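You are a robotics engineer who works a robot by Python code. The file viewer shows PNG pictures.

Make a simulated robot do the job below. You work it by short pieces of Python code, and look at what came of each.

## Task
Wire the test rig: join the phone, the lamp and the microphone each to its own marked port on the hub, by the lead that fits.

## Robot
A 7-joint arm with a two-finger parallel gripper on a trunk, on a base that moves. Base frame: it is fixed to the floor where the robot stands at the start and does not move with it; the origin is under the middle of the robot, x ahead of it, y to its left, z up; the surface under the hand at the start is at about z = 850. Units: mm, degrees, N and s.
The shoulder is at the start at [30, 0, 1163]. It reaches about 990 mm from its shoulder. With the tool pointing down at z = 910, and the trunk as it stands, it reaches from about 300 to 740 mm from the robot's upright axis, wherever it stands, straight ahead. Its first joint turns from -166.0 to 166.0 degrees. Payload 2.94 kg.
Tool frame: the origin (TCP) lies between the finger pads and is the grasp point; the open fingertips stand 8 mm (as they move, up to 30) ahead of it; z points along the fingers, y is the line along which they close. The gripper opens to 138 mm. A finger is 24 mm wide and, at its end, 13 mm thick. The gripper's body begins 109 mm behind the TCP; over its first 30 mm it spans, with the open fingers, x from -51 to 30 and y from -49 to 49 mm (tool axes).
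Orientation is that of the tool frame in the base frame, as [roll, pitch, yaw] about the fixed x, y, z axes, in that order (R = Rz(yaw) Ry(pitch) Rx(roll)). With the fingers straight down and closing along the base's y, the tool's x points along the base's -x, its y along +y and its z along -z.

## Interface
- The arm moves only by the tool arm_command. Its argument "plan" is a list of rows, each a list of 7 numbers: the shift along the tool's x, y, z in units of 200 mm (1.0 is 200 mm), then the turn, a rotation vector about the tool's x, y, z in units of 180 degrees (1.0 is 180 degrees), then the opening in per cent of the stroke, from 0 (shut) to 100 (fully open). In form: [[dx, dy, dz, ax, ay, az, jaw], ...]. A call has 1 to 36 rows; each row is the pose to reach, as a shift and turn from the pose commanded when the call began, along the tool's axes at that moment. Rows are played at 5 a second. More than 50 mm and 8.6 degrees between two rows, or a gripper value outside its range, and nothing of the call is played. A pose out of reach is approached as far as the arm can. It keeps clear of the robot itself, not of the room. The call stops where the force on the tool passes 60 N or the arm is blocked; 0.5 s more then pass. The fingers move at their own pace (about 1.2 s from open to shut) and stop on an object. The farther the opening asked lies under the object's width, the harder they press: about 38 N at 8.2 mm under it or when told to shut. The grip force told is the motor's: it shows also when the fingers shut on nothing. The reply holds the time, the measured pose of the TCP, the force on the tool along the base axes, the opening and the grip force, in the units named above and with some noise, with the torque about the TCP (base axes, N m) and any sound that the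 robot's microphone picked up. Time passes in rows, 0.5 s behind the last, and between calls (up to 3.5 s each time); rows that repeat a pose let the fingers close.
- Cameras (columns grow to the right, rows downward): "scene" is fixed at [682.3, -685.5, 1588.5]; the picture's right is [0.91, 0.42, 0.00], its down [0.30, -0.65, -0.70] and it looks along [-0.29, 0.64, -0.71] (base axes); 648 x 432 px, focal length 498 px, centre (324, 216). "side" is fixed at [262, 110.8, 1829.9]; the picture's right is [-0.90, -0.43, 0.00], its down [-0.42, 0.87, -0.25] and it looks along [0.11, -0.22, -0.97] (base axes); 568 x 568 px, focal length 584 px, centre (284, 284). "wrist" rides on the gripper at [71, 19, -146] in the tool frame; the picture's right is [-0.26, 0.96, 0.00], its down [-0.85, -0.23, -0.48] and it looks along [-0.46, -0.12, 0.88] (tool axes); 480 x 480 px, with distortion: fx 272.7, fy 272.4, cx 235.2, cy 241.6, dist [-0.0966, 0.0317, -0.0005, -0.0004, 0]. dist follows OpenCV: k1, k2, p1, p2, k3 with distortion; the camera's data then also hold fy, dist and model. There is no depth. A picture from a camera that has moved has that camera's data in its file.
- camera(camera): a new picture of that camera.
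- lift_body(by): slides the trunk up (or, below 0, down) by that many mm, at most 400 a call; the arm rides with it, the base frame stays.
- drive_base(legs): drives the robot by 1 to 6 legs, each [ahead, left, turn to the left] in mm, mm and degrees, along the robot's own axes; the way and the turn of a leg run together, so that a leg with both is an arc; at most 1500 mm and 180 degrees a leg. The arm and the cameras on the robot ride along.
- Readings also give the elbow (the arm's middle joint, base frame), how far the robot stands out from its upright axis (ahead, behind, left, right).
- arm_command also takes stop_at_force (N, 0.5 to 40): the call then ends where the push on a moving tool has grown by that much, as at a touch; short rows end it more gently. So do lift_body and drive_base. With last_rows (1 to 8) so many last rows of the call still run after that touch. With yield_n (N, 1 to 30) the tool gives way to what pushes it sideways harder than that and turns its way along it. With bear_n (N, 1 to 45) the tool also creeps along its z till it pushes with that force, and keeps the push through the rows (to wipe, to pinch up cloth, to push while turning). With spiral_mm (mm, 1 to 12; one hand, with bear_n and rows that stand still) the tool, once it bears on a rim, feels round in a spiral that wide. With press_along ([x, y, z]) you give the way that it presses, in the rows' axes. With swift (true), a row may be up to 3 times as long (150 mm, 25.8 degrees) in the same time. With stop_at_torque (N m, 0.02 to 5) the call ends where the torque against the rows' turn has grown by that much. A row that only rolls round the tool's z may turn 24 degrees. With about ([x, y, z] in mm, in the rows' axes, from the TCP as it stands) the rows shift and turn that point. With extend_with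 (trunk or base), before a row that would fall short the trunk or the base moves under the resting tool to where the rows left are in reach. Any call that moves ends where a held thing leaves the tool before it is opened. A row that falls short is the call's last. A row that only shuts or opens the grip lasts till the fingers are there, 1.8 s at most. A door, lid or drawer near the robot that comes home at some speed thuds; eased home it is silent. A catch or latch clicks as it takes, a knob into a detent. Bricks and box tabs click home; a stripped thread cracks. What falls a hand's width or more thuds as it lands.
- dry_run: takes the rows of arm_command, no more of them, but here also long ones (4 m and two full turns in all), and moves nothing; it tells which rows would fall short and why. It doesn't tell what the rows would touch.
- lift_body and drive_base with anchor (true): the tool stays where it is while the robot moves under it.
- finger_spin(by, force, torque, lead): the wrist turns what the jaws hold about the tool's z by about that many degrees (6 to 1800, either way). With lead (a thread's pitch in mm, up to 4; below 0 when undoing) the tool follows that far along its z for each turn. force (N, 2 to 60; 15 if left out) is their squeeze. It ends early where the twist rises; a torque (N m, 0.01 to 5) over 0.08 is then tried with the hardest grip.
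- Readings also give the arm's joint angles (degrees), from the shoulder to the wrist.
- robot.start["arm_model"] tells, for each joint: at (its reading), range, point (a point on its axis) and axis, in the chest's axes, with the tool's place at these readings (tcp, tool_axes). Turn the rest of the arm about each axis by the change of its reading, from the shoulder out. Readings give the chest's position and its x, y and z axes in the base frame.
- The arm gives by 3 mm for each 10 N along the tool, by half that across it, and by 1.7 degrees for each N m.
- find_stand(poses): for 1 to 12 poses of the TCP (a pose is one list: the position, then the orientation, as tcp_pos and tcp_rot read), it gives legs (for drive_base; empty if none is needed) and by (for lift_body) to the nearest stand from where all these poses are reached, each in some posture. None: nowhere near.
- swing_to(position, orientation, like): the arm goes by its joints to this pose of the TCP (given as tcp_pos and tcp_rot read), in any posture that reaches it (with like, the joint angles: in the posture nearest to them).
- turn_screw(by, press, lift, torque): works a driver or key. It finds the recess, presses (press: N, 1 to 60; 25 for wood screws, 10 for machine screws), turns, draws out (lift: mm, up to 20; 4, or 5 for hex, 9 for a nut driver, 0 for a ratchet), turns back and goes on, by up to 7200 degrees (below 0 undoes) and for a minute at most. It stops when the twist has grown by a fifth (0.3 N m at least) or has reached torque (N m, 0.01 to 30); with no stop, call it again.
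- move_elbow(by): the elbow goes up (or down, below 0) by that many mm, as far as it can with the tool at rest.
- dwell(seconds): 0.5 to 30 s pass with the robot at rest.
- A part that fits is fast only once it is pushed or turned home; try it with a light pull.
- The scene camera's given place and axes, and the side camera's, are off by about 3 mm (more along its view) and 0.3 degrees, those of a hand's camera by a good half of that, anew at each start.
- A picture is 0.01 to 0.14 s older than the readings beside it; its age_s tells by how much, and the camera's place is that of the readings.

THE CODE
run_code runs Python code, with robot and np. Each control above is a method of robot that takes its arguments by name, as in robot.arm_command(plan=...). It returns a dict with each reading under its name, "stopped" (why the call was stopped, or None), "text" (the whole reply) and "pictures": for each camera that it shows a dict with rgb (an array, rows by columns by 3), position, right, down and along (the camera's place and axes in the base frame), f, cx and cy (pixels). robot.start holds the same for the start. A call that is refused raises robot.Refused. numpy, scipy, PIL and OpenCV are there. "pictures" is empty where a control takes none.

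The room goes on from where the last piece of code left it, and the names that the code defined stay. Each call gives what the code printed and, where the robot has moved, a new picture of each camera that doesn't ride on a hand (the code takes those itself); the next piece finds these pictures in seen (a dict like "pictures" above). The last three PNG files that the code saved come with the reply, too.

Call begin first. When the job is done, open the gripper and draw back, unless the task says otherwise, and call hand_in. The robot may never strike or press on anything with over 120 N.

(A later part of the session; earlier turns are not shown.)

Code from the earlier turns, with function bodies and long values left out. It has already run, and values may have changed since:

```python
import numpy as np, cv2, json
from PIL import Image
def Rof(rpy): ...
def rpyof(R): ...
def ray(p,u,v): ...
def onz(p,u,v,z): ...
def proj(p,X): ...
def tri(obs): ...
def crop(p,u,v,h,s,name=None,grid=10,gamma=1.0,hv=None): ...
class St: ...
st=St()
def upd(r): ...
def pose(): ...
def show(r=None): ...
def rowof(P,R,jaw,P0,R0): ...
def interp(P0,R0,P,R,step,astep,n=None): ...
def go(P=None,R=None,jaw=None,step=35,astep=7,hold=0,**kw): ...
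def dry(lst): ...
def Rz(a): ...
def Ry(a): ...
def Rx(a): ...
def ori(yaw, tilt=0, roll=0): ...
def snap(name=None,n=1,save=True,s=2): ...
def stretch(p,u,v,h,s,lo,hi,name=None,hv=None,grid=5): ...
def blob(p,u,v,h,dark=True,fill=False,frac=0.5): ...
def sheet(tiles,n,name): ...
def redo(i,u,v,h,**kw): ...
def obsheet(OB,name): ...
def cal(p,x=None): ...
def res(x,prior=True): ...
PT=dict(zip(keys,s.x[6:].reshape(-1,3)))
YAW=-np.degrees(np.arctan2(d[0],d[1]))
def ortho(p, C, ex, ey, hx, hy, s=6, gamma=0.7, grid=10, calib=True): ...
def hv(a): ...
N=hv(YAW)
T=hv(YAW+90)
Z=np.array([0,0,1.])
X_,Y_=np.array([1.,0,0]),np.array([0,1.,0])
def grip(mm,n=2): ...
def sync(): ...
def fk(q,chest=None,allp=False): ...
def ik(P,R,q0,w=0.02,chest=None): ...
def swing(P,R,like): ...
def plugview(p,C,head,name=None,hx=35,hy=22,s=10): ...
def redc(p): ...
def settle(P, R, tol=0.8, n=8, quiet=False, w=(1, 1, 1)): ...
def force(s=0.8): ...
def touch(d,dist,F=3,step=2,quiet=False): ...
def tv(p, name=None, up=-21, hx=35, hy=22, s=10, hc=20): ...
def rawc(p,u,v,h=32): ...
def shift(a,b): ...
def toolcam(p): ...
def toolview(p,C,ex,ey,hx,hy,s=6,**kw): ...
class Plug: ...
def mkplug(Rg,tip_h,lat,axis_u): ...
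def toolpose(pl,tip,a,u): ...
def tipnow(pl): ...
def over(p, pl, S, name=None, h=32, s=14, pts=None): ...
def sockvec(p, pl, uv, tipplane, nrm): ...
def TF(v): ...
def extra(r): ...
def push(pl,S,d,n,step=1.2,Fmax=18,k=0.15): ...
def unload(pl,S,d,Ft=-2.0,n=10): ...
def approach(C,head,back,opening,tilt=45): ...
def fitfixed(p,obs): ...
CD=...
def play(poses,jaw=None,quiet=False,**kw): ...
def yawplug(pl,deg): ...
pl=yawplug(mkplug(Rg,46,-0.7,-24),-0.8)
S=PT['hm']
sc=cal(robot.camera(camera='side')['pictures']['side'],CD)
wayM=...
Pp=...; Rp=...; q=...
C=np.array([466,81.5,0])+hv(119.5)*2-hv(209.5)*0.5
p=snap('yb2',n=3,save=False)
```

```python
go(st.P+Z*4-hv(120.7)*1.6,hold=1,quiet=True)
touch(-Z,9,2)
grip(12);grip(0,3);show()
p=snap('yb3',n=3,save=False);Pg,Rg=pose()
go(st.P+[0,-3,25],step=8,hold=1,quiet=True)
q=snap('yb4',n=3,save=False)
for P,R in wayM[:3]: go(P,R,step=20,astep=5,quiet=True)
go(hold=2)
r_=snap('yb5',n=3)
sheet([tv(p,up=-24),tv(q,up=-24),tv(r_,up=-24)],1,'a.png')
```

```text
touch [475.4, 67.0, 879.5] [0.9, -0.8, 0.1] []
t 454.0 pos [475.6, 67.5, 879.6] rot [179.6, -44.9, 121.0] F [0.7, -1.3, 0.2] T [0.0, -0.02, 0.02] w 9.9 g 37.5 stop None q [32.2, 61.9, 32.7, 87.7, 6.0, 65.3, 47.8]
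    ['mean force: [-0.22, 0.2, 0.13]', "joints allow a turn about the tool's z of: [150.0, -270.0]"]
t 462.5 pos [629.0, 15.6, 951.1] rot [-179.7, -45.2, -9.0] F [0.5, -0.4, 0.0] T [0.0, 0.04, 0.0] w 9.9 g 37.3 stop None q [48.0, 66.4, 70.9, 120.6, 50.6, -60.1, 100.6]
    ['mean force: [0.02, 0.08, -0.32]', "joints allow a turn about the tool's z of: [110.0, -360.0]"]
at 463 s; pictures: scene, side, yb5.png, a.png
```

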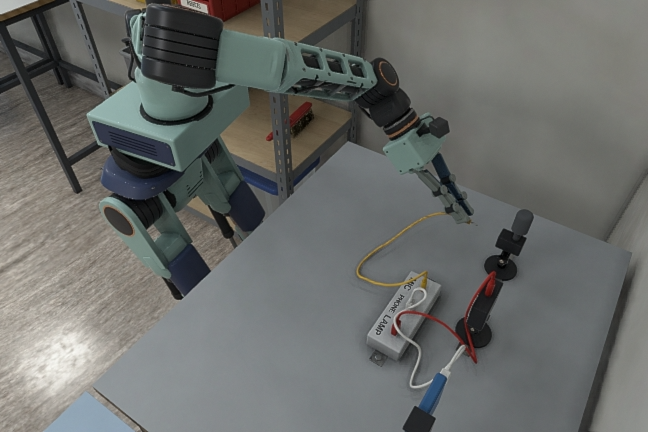

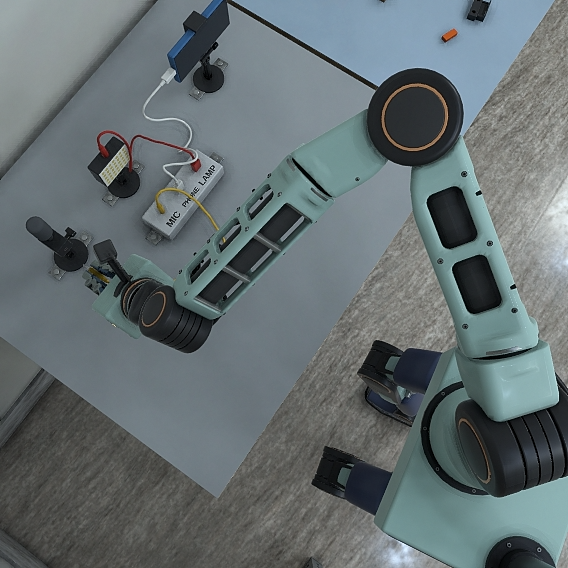

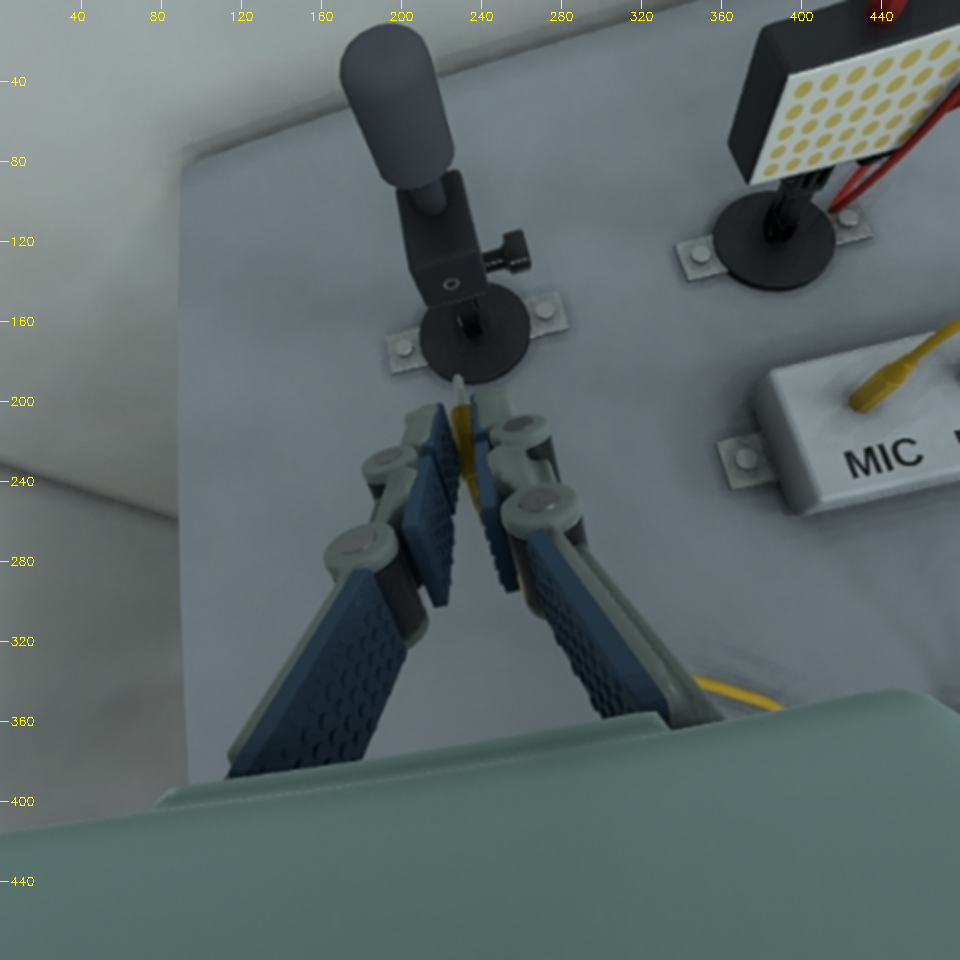

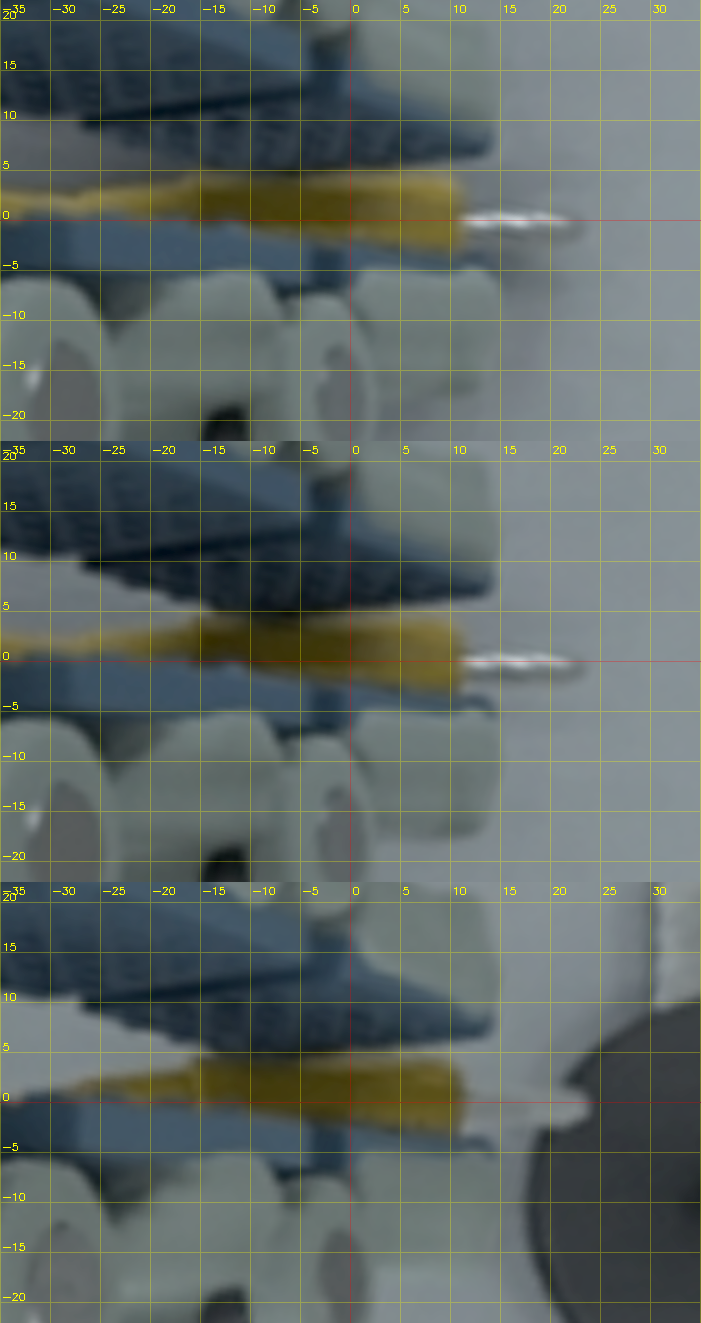

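```python
pl=yawplug(mkplug(Rg,43.8,-0.6,-24),-0.6);S=PT['ms']
P,R=toolpose(pl,S-N*20,N,Z);go(P,R,step=10,quiet=True)
P,R=toolpose(pl,S-N*7,N,Z);settle(P,R,tol=1.5)
p=snap('yb6',n=4,save=False);over(p,pl,S,'a.png',h=24,s=20)
c,_=blob(p,*proj(cal(p),S),7,dark=False,fill=True,frac=.35);print(c)
for g in (6,7,8): print(g,TF(sockvec(p,pl,c,g,Z)))
print(TF(tipnow(pl)-S))
```

```text
t 466.0 pos [661.0, 7.1, 947.4] rot [179.8, -44.8, -8.1] F [0.0, 0.4, 0.4] T [-0.03, 0.03, -0.03] w 9.9 g 37.2 stop None q [46.3, 67.2, 69.1, 114.0, 52.4, -56.2, 95.9]
    ["joints allow a turn about the tool's z of: [110.0, -360.0]"]
[226.45 176.57]
6 [ 6.01 -0.65  3.92]
7 [ 7.   -0.45  2.24]
8 [ 8.   -0.26  0.55]
[-7.67 -0.36 -0.32]
at 466 s; pictures: scene, side, a.png
```

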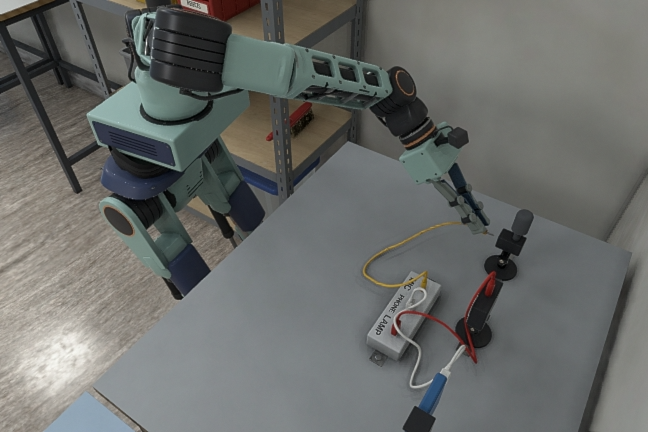

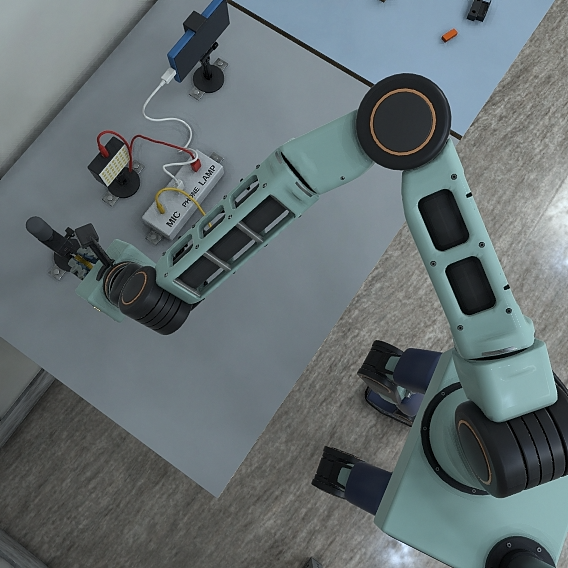

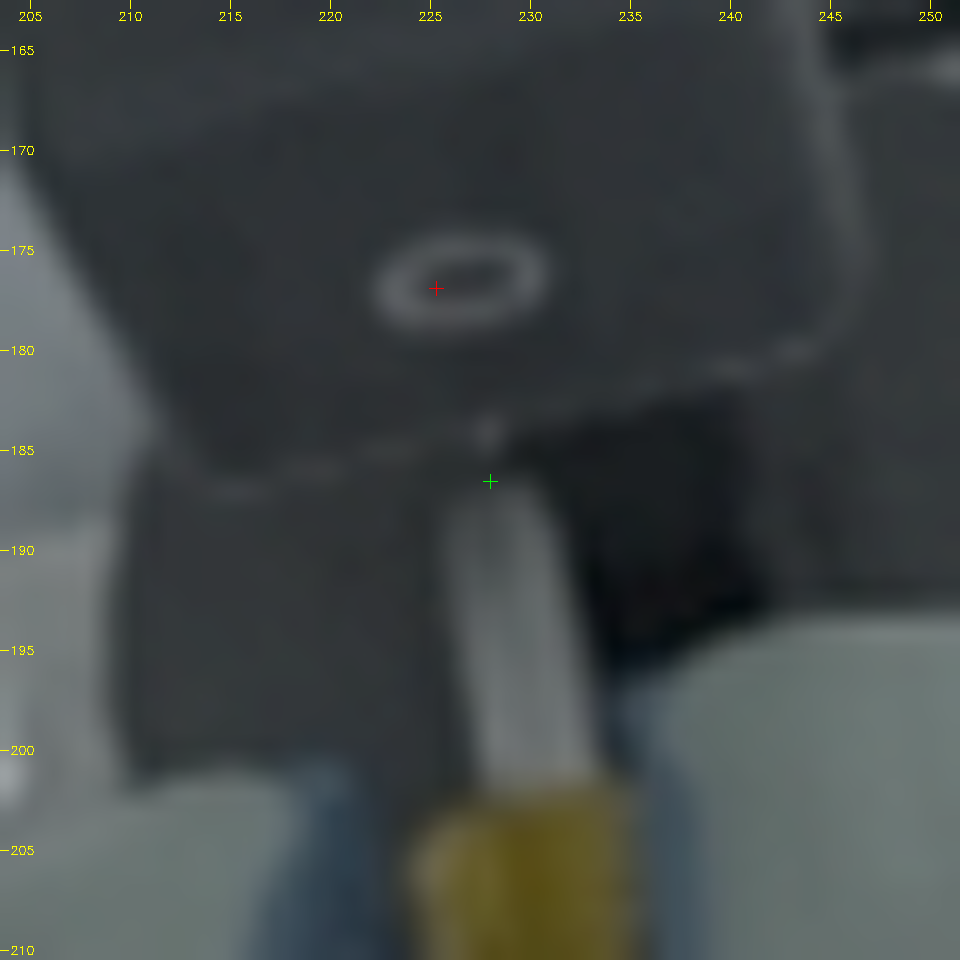

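```python
go(st.P-T*0.2+Z*0.4+N*3.5,hold=1,quiet=True)
p=snap('yb7',n=3,save=False);i1=over(p,pl,S,h=24,s=12);print(TF(tipnow(pl)-S))
touch(N,14,2.5,step=1.5)
print(TF(force()),TF(tipnow(pl)-S))
p=snap('yb8',n=3,save=False);i2=over(p,pl,S,h=24,s=12)
sheet([i1,i2],2,'a.png')
```

```text
[-3.27  0.03 -0.62]
touch [672.7, 4.8, 948.2] [-0.1, -0.5, -0.1] []
[-0.72 -1.29  1.27] [ 4.24 -0.68  0.46]
at 470 s; pictures: scene, side, a.png
```

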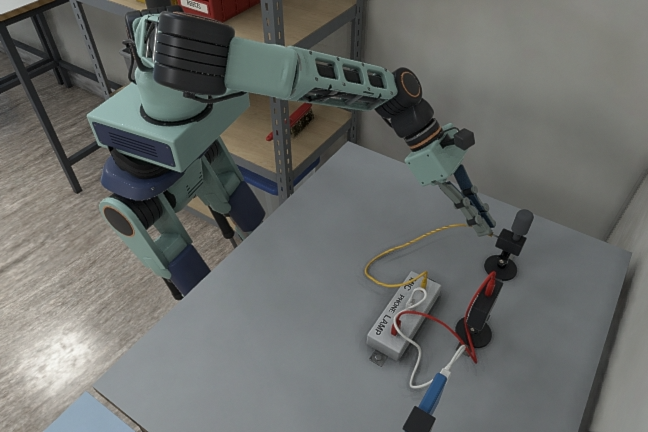

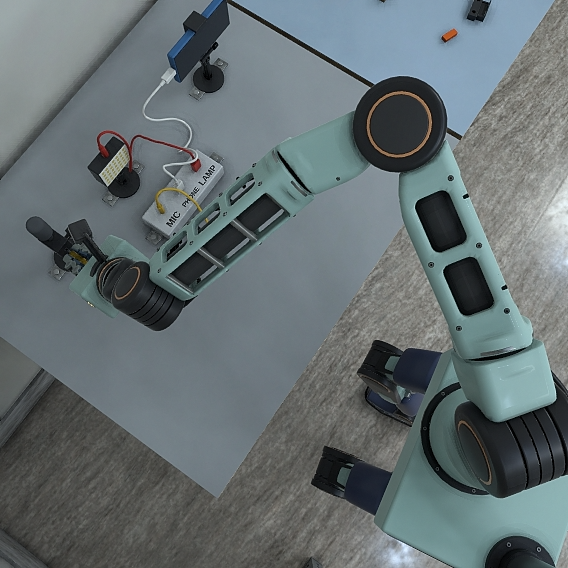

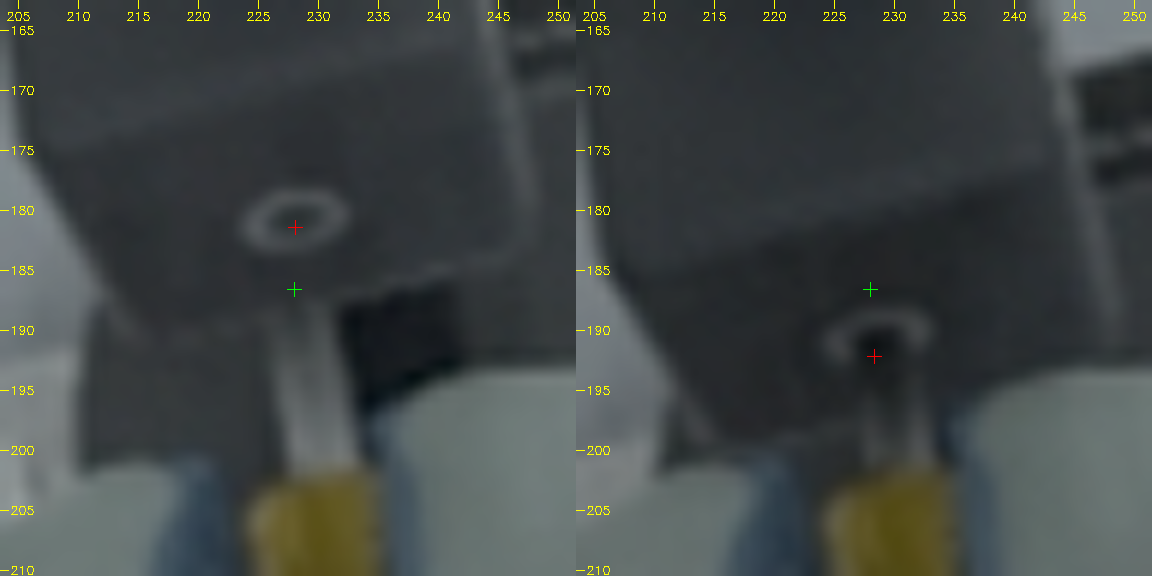

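```python
push(pl,S,N,20,step=1.2,Fmax=13)
p=snap('yb9',n=3,save=False);i3=over(p,pl,S,h=24,s=12)
sheet([i2,i3],2,'a.png')
```

```text
depth 4.4 off [ 4.36 -0.76  0.36] F [-1.47 -2.04  2.23] w 9.9 []
depth 5.3 off [ 5.33 -1.56 -0.4 ] F [-2.18 -1.79  0.7 ] w 9.9 []
depth 5.9 off [ 5.88 -1.54 -0.37] F [-3.49 -1.6   0.48] w 9.9 []
depth 8.1 off [ 8.06 -2.47  0.58] F [-2.5  -0.58  0.47] w 9.9 []
depth 7.7 off [ 7.67 -1.4  -1.25] F [-2.48 -1.26 -0.97] w 9.9 []
depth 9.7 off [ 9.68 -1.67  0.07] F [-3.99 -0.51 -0.49] w 9.9 []
depth 9.5 off [ 9.46 -1.46 -0.35] F [-6.22 -1.57  0.9 ] w 9.9 []
depth 9.9 off [ 9.94 -1.42 -0.43] F [-6.9  -0.76  0.87] w 9.9 []
depth 10.7 off [10.7  -1.16  0.7 ] F [-8.24  0.13  0.03] w 9.9 []
depth 10.5 off [10.51 -1.68 -0.43] F [-9.6  -0.69  1.05] w 9.9 []
depth 10.9 off [10.88 -1.64 -0.4 ] F [-10.93   0.22   1.16] w 9.9 []
depth 12.6 off [12.57 -2.02  0.57] F [-8.06 -0.56  1.06] w 9.9 []
    ['heard: snap']
depth 14.6 off [14.57 -0.49 -1.08] F [-8.09 -1.25 -0.43] w 9.9 ['heard: snap']
depth 14.9 off [14.87 -2.69 -0.  ] F [-8.74 -1.    1.11] w 9.9 []
depth 14.9 off [14.85 -2.62 -0.03] F [-11.32   0.1    0.06] w 9.9 []
depth 14.8 off [14.79 -2.8  -0.16] F [-15.23  -1.13   0.08] w 9.9 []
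at 487 s; pictures: scene, side, a.png
```

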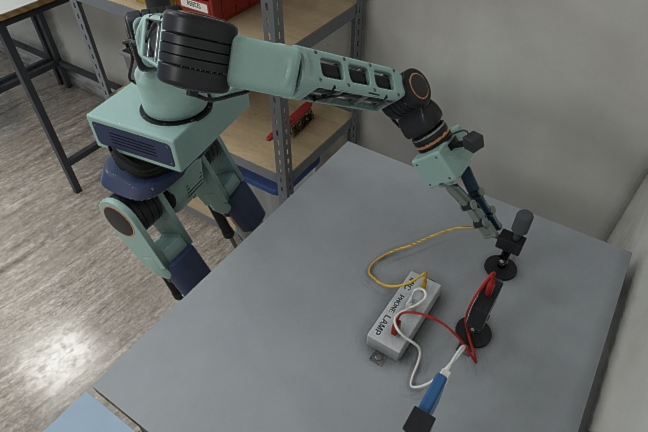

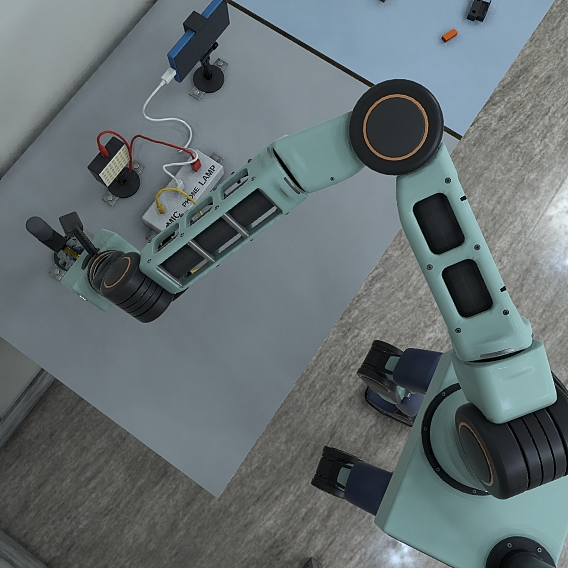

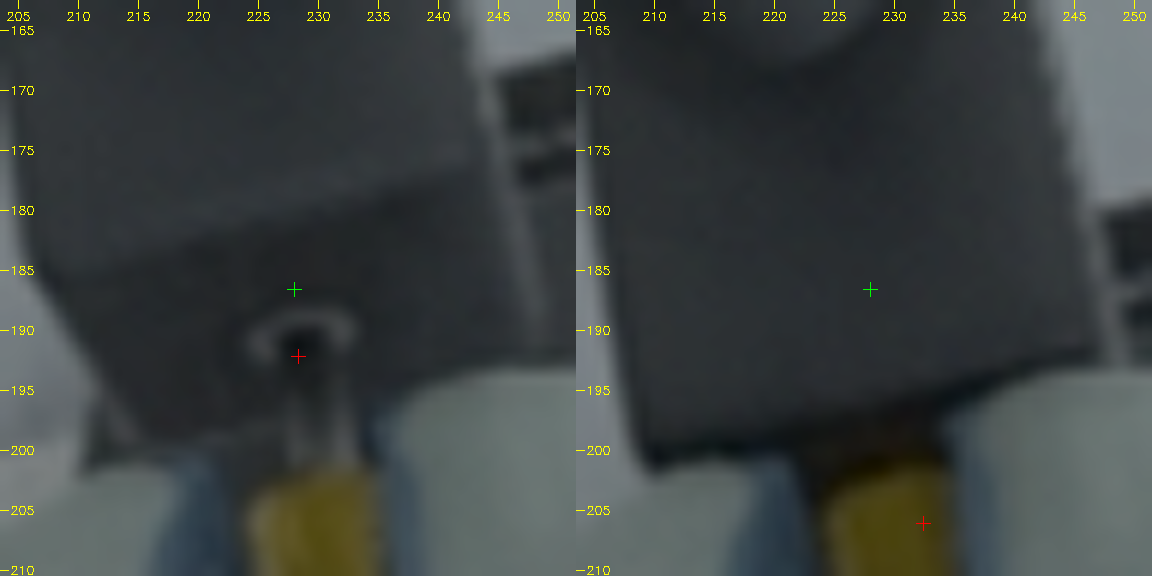

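```python
unload(pl,S,N,n=12)
grip(20);show()
go(st.P-st.R[:,2]*15,step=5,quiet=True)
go(st.P-st.R[:,2]*40,step=12,hold=1)
p=snap('yb10',n=3)
go([650,30,1040],ori(-188.9,-35),quiet=True)
go([690,10,1020],ori(-188.9,-20),hold=3)
p=snap('yb11',n=4,save=False)
Image.fromarray(ortho(p,S,N,T,45,25,10,grid=5,gamma=.6)).save('a.png')
```

```text
back: depth 15.0 F [-11.54   0.37  -0.52] []
  back: depth 14.9 F [-6.03  0.41 -0.95] []
  back: depth 14.9 F [-3.95  1.55 -0.75] []
  back: depth 14.9 F [-3.57  1.32 -0.73] []
  back: depth 14.9 F [-1.26  2.16 -1.81] []
  back: depth 15.0 F [-0.23  2.75 -2.89] []
  back: depth 14.8 F [ 2.58  2.81 -1.69] []
t 495.7 pos [681.5, 0.5, 948.7] rot [179.9, -44.9, -8.0] F [-0.2, 0.0, 0.4] T [-0.02, -0.04, 0.04] w 19.6 g 0.0 stop None q [45.6, 67.6, 69.0, 110.1, 54.0, -54.2, 92.7]
    ['mean force: [0.96, 0.88, -0.52]', "joints allow a turn about the tool's z of: [120.0, -360.0]"]
t 498.0 pos [643.1, 7.9, 986.6] rot [179.9, -44.9, -8.1] F [-1.3, -0.1, -0.4] T [0.03, 0.02, 0.01] w 19.6 g 0.1 stop None q [49.9, 62.3, 74.0, 117.8, 57.9, -56.7, 94.2]
    ["joints allow a turn about the tool's z of: [110.0, -360.0]"]
t 500.1 pos [691.1, 9.3, 1018.2] rot [179.9, -19.7, -8.5] F [0.0, -0.3, 0.6] T [0.0, 0.01, 0.01] w 19.6 g 0.0 stop None q [37.7, 65.7, 77.8, 81.7, 100.5, -69.7, 52.0]
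    ['mean force: [0.51, -0.42, 0.11]', "joints allow a turn about the tool's z of: [120.0, -220.0]"]
at 500 s; pictures: scene, side, yb10.png, a.png
```

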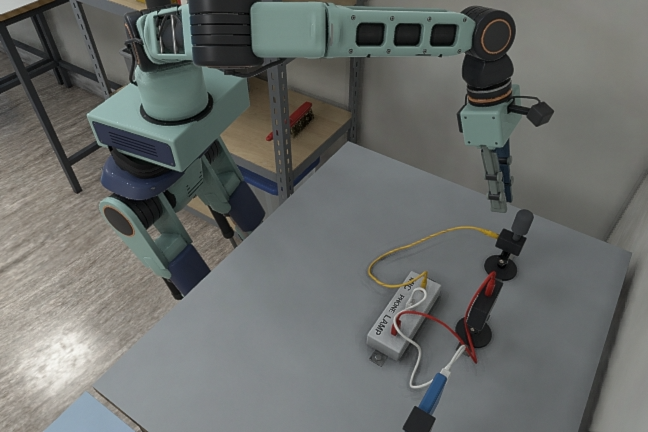

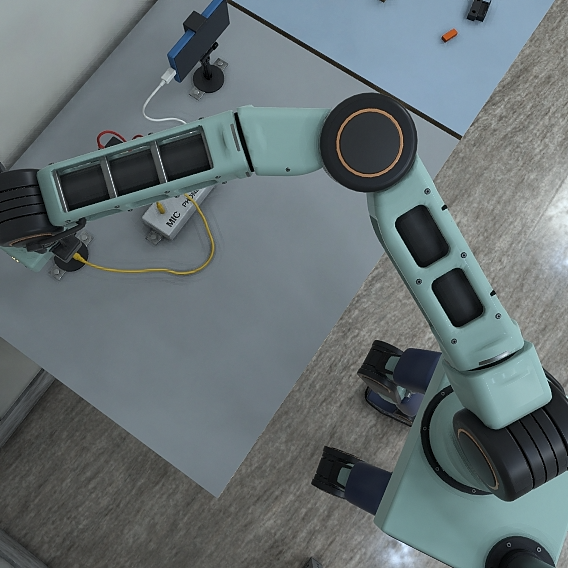

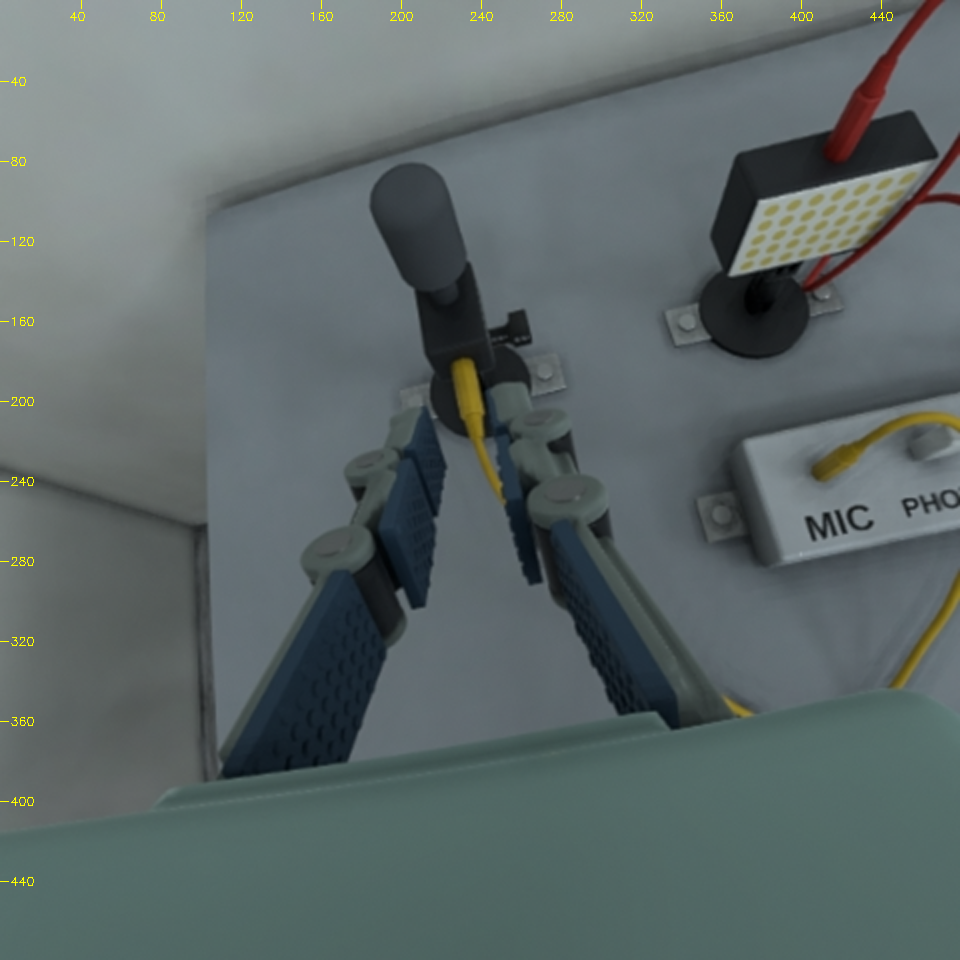

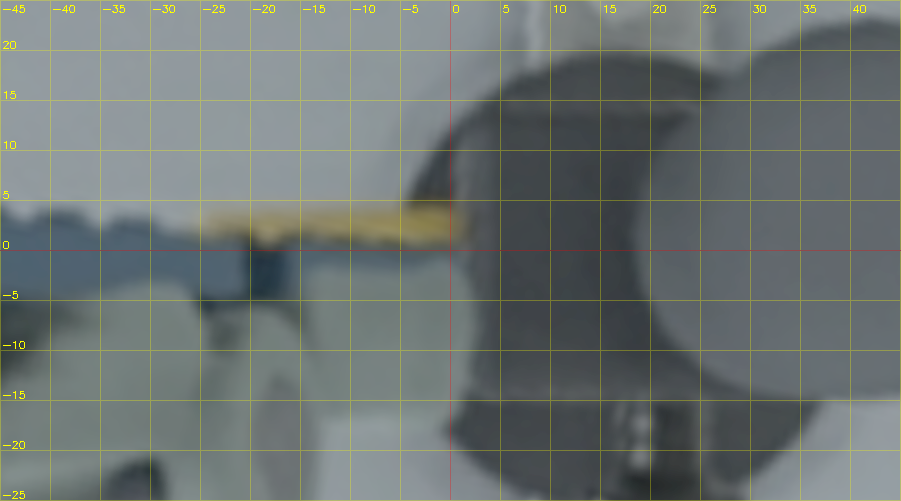

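```python
go([620,10,1080],ori(-188.9,-20),quiet=True)
go([540,-40,1100],ori(-120,0),quiet=True,jaw=100)
go([520,-120,1090],ori(-60,10),quiet=True)
go([540,-180,1040],ori(YAW,35),quiet=True)
go([560,-182,985],ori(YAW,45),hold=3)
p=snap('fin1',n=4)
tiles=[]
for k in ('hl','hp','hm','ls'):
    tiles.append(crop(p,*proj(cal(p),PT[k]+Z*8),22,7,None,0,.7))
sheet(tiles,4,'a.png')
go([520,-185,1060],ori(YAW,40),quiet=True)
go([400,-230,1150],ori(-5,10),quiet=True)
go([300,-260,1180],ori(0,0),hold=2)
show(upd(robot.dwell(seconds=3)))
s_=robot.camera(camera='scene')['pictures']['scene'];d_=robot.camera(camera='side')['pictures']['side']
Image.fromarray(np.hstack([crop(s_,445,310,110,4,None,0,.8),crop(d_,135,160,110,4,None,0,.8)])).save('b.png')
```

```text
t 509.5 pos [560.2, -184.6, 984.0] rot [-179.8, 44.8, 171.3] F [-0.2, 0.4, -0.2] T [0.0, -0.02, -0.01] w 137.5 g 0.1 stop None q [86.6, 87.8, 90.5, 127.7, 54.5, -62.4, -120.3]
    ['mean force: [0.44, -0.12, -0.63]', "joints allow a turn about the tool's z of: [310.0, -290.0]"]
t 513.4 pos [302.3, -259.0, 1182.4] rot [-180.0, -0.2, -179.7] F [1.2, -0.4, -0.4] T [-0.01, 0.02, 0.01] w 137.5 g 0.1 stop None q [105.1, 64.8, 118.9, 108.1, 124.3, -106.7, -165.6]
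    ['mean force: [-0.57, 0.35, 0.33]', "joints allow a turn about the tool's z of: [360.0, -10.0]"]
t 516.4 pos [302.3, -259.0, 1182.4] rot [-180.0, -0.3, -179.7] F [-0.2, 0.5, 1.1] T [0.0, 0.06, 0.01] w 137.5 g 0.1 stop None q [105.0, 64.8, 118.8, 108.0, 124.3, -106.7, -165.5]
    ['mean force: [-0.07, 0.05, -0.03]']
at 516 s; pictures: scene, side, fin1.png, a.png, b.png
```

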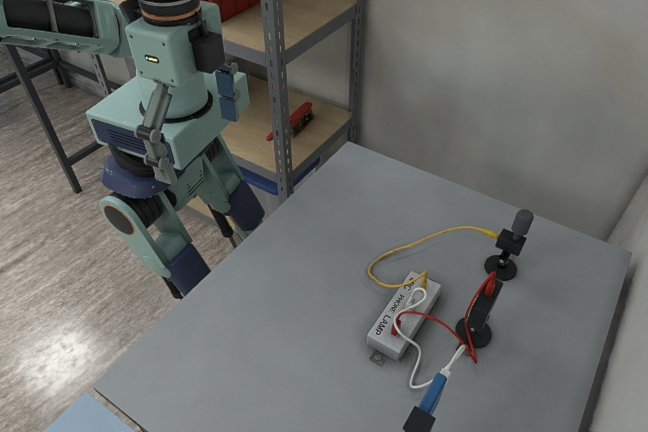

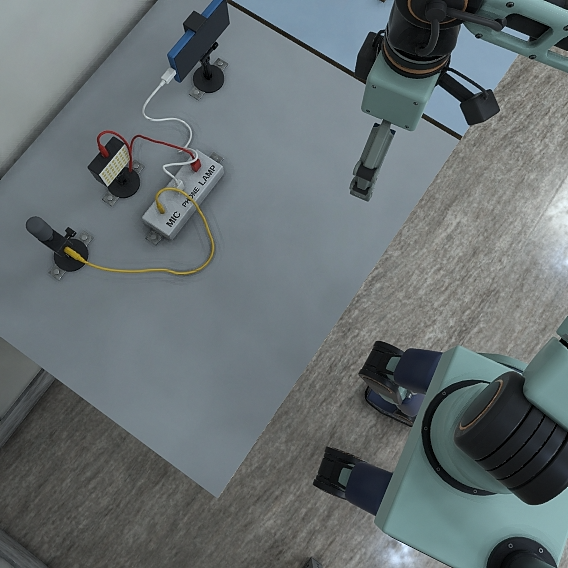

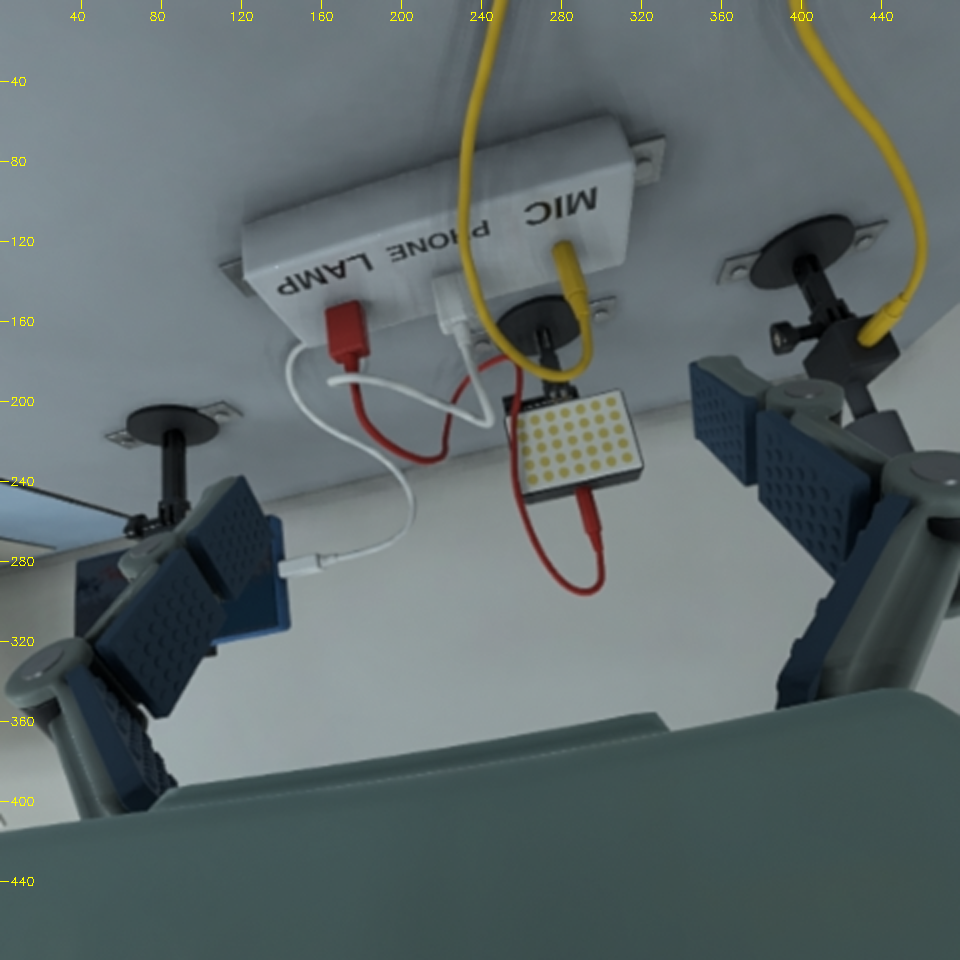

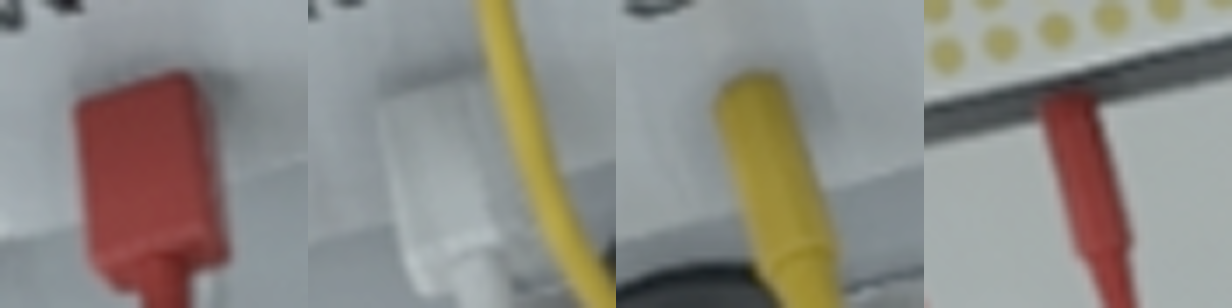

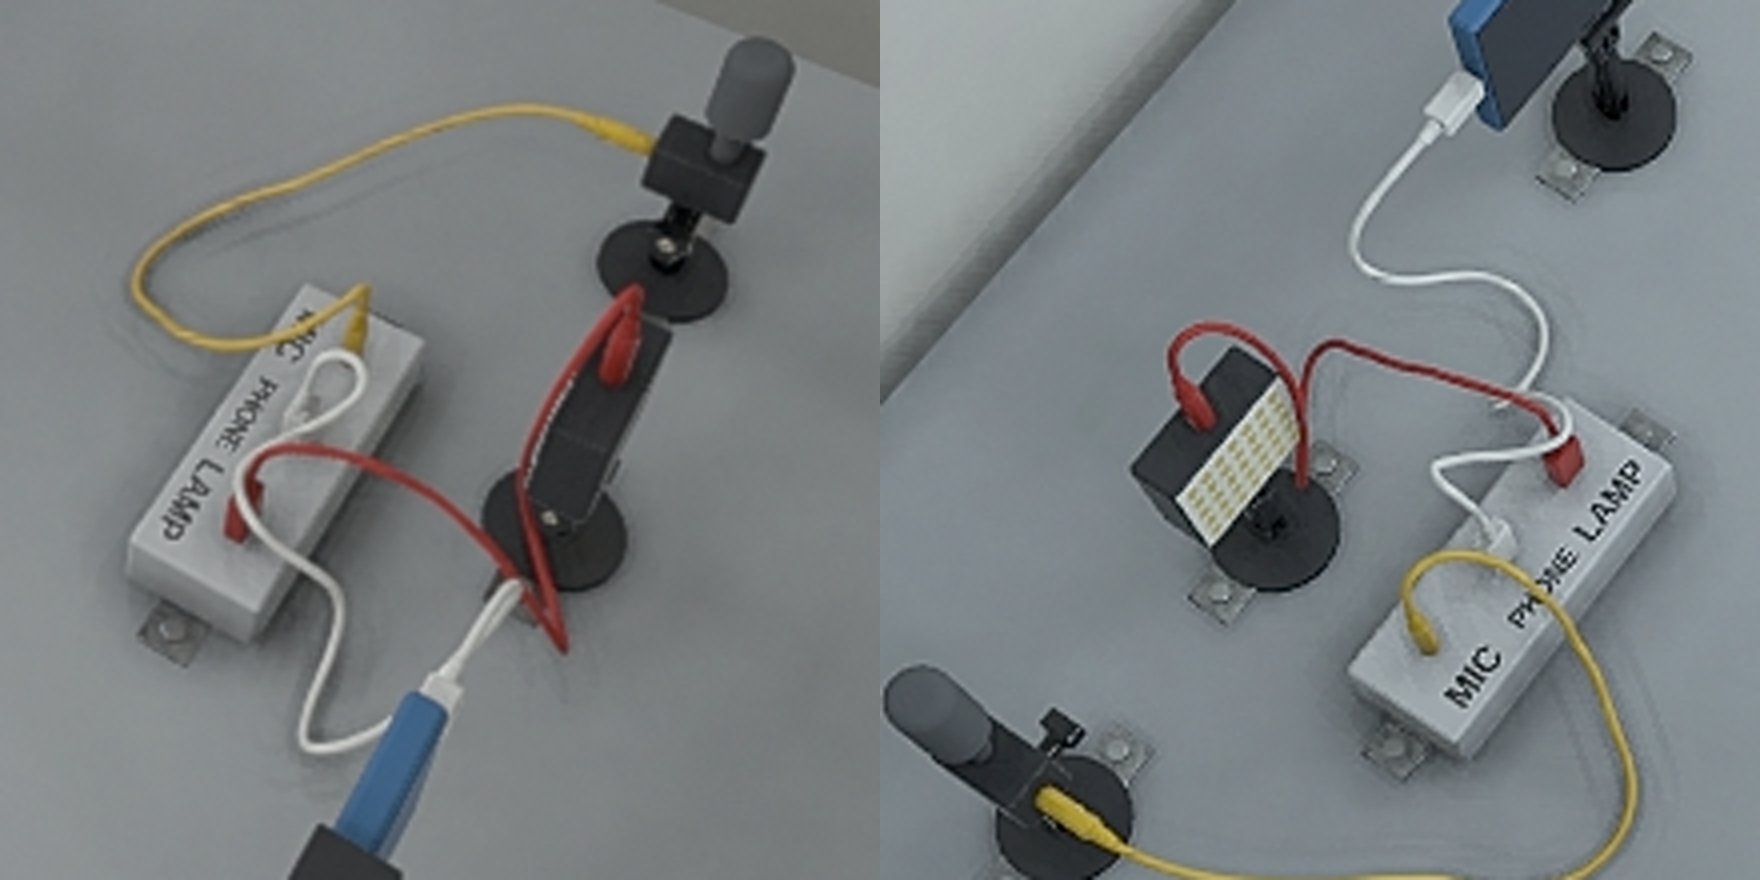

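Request:
hand_in()

```text
Handed in.
```

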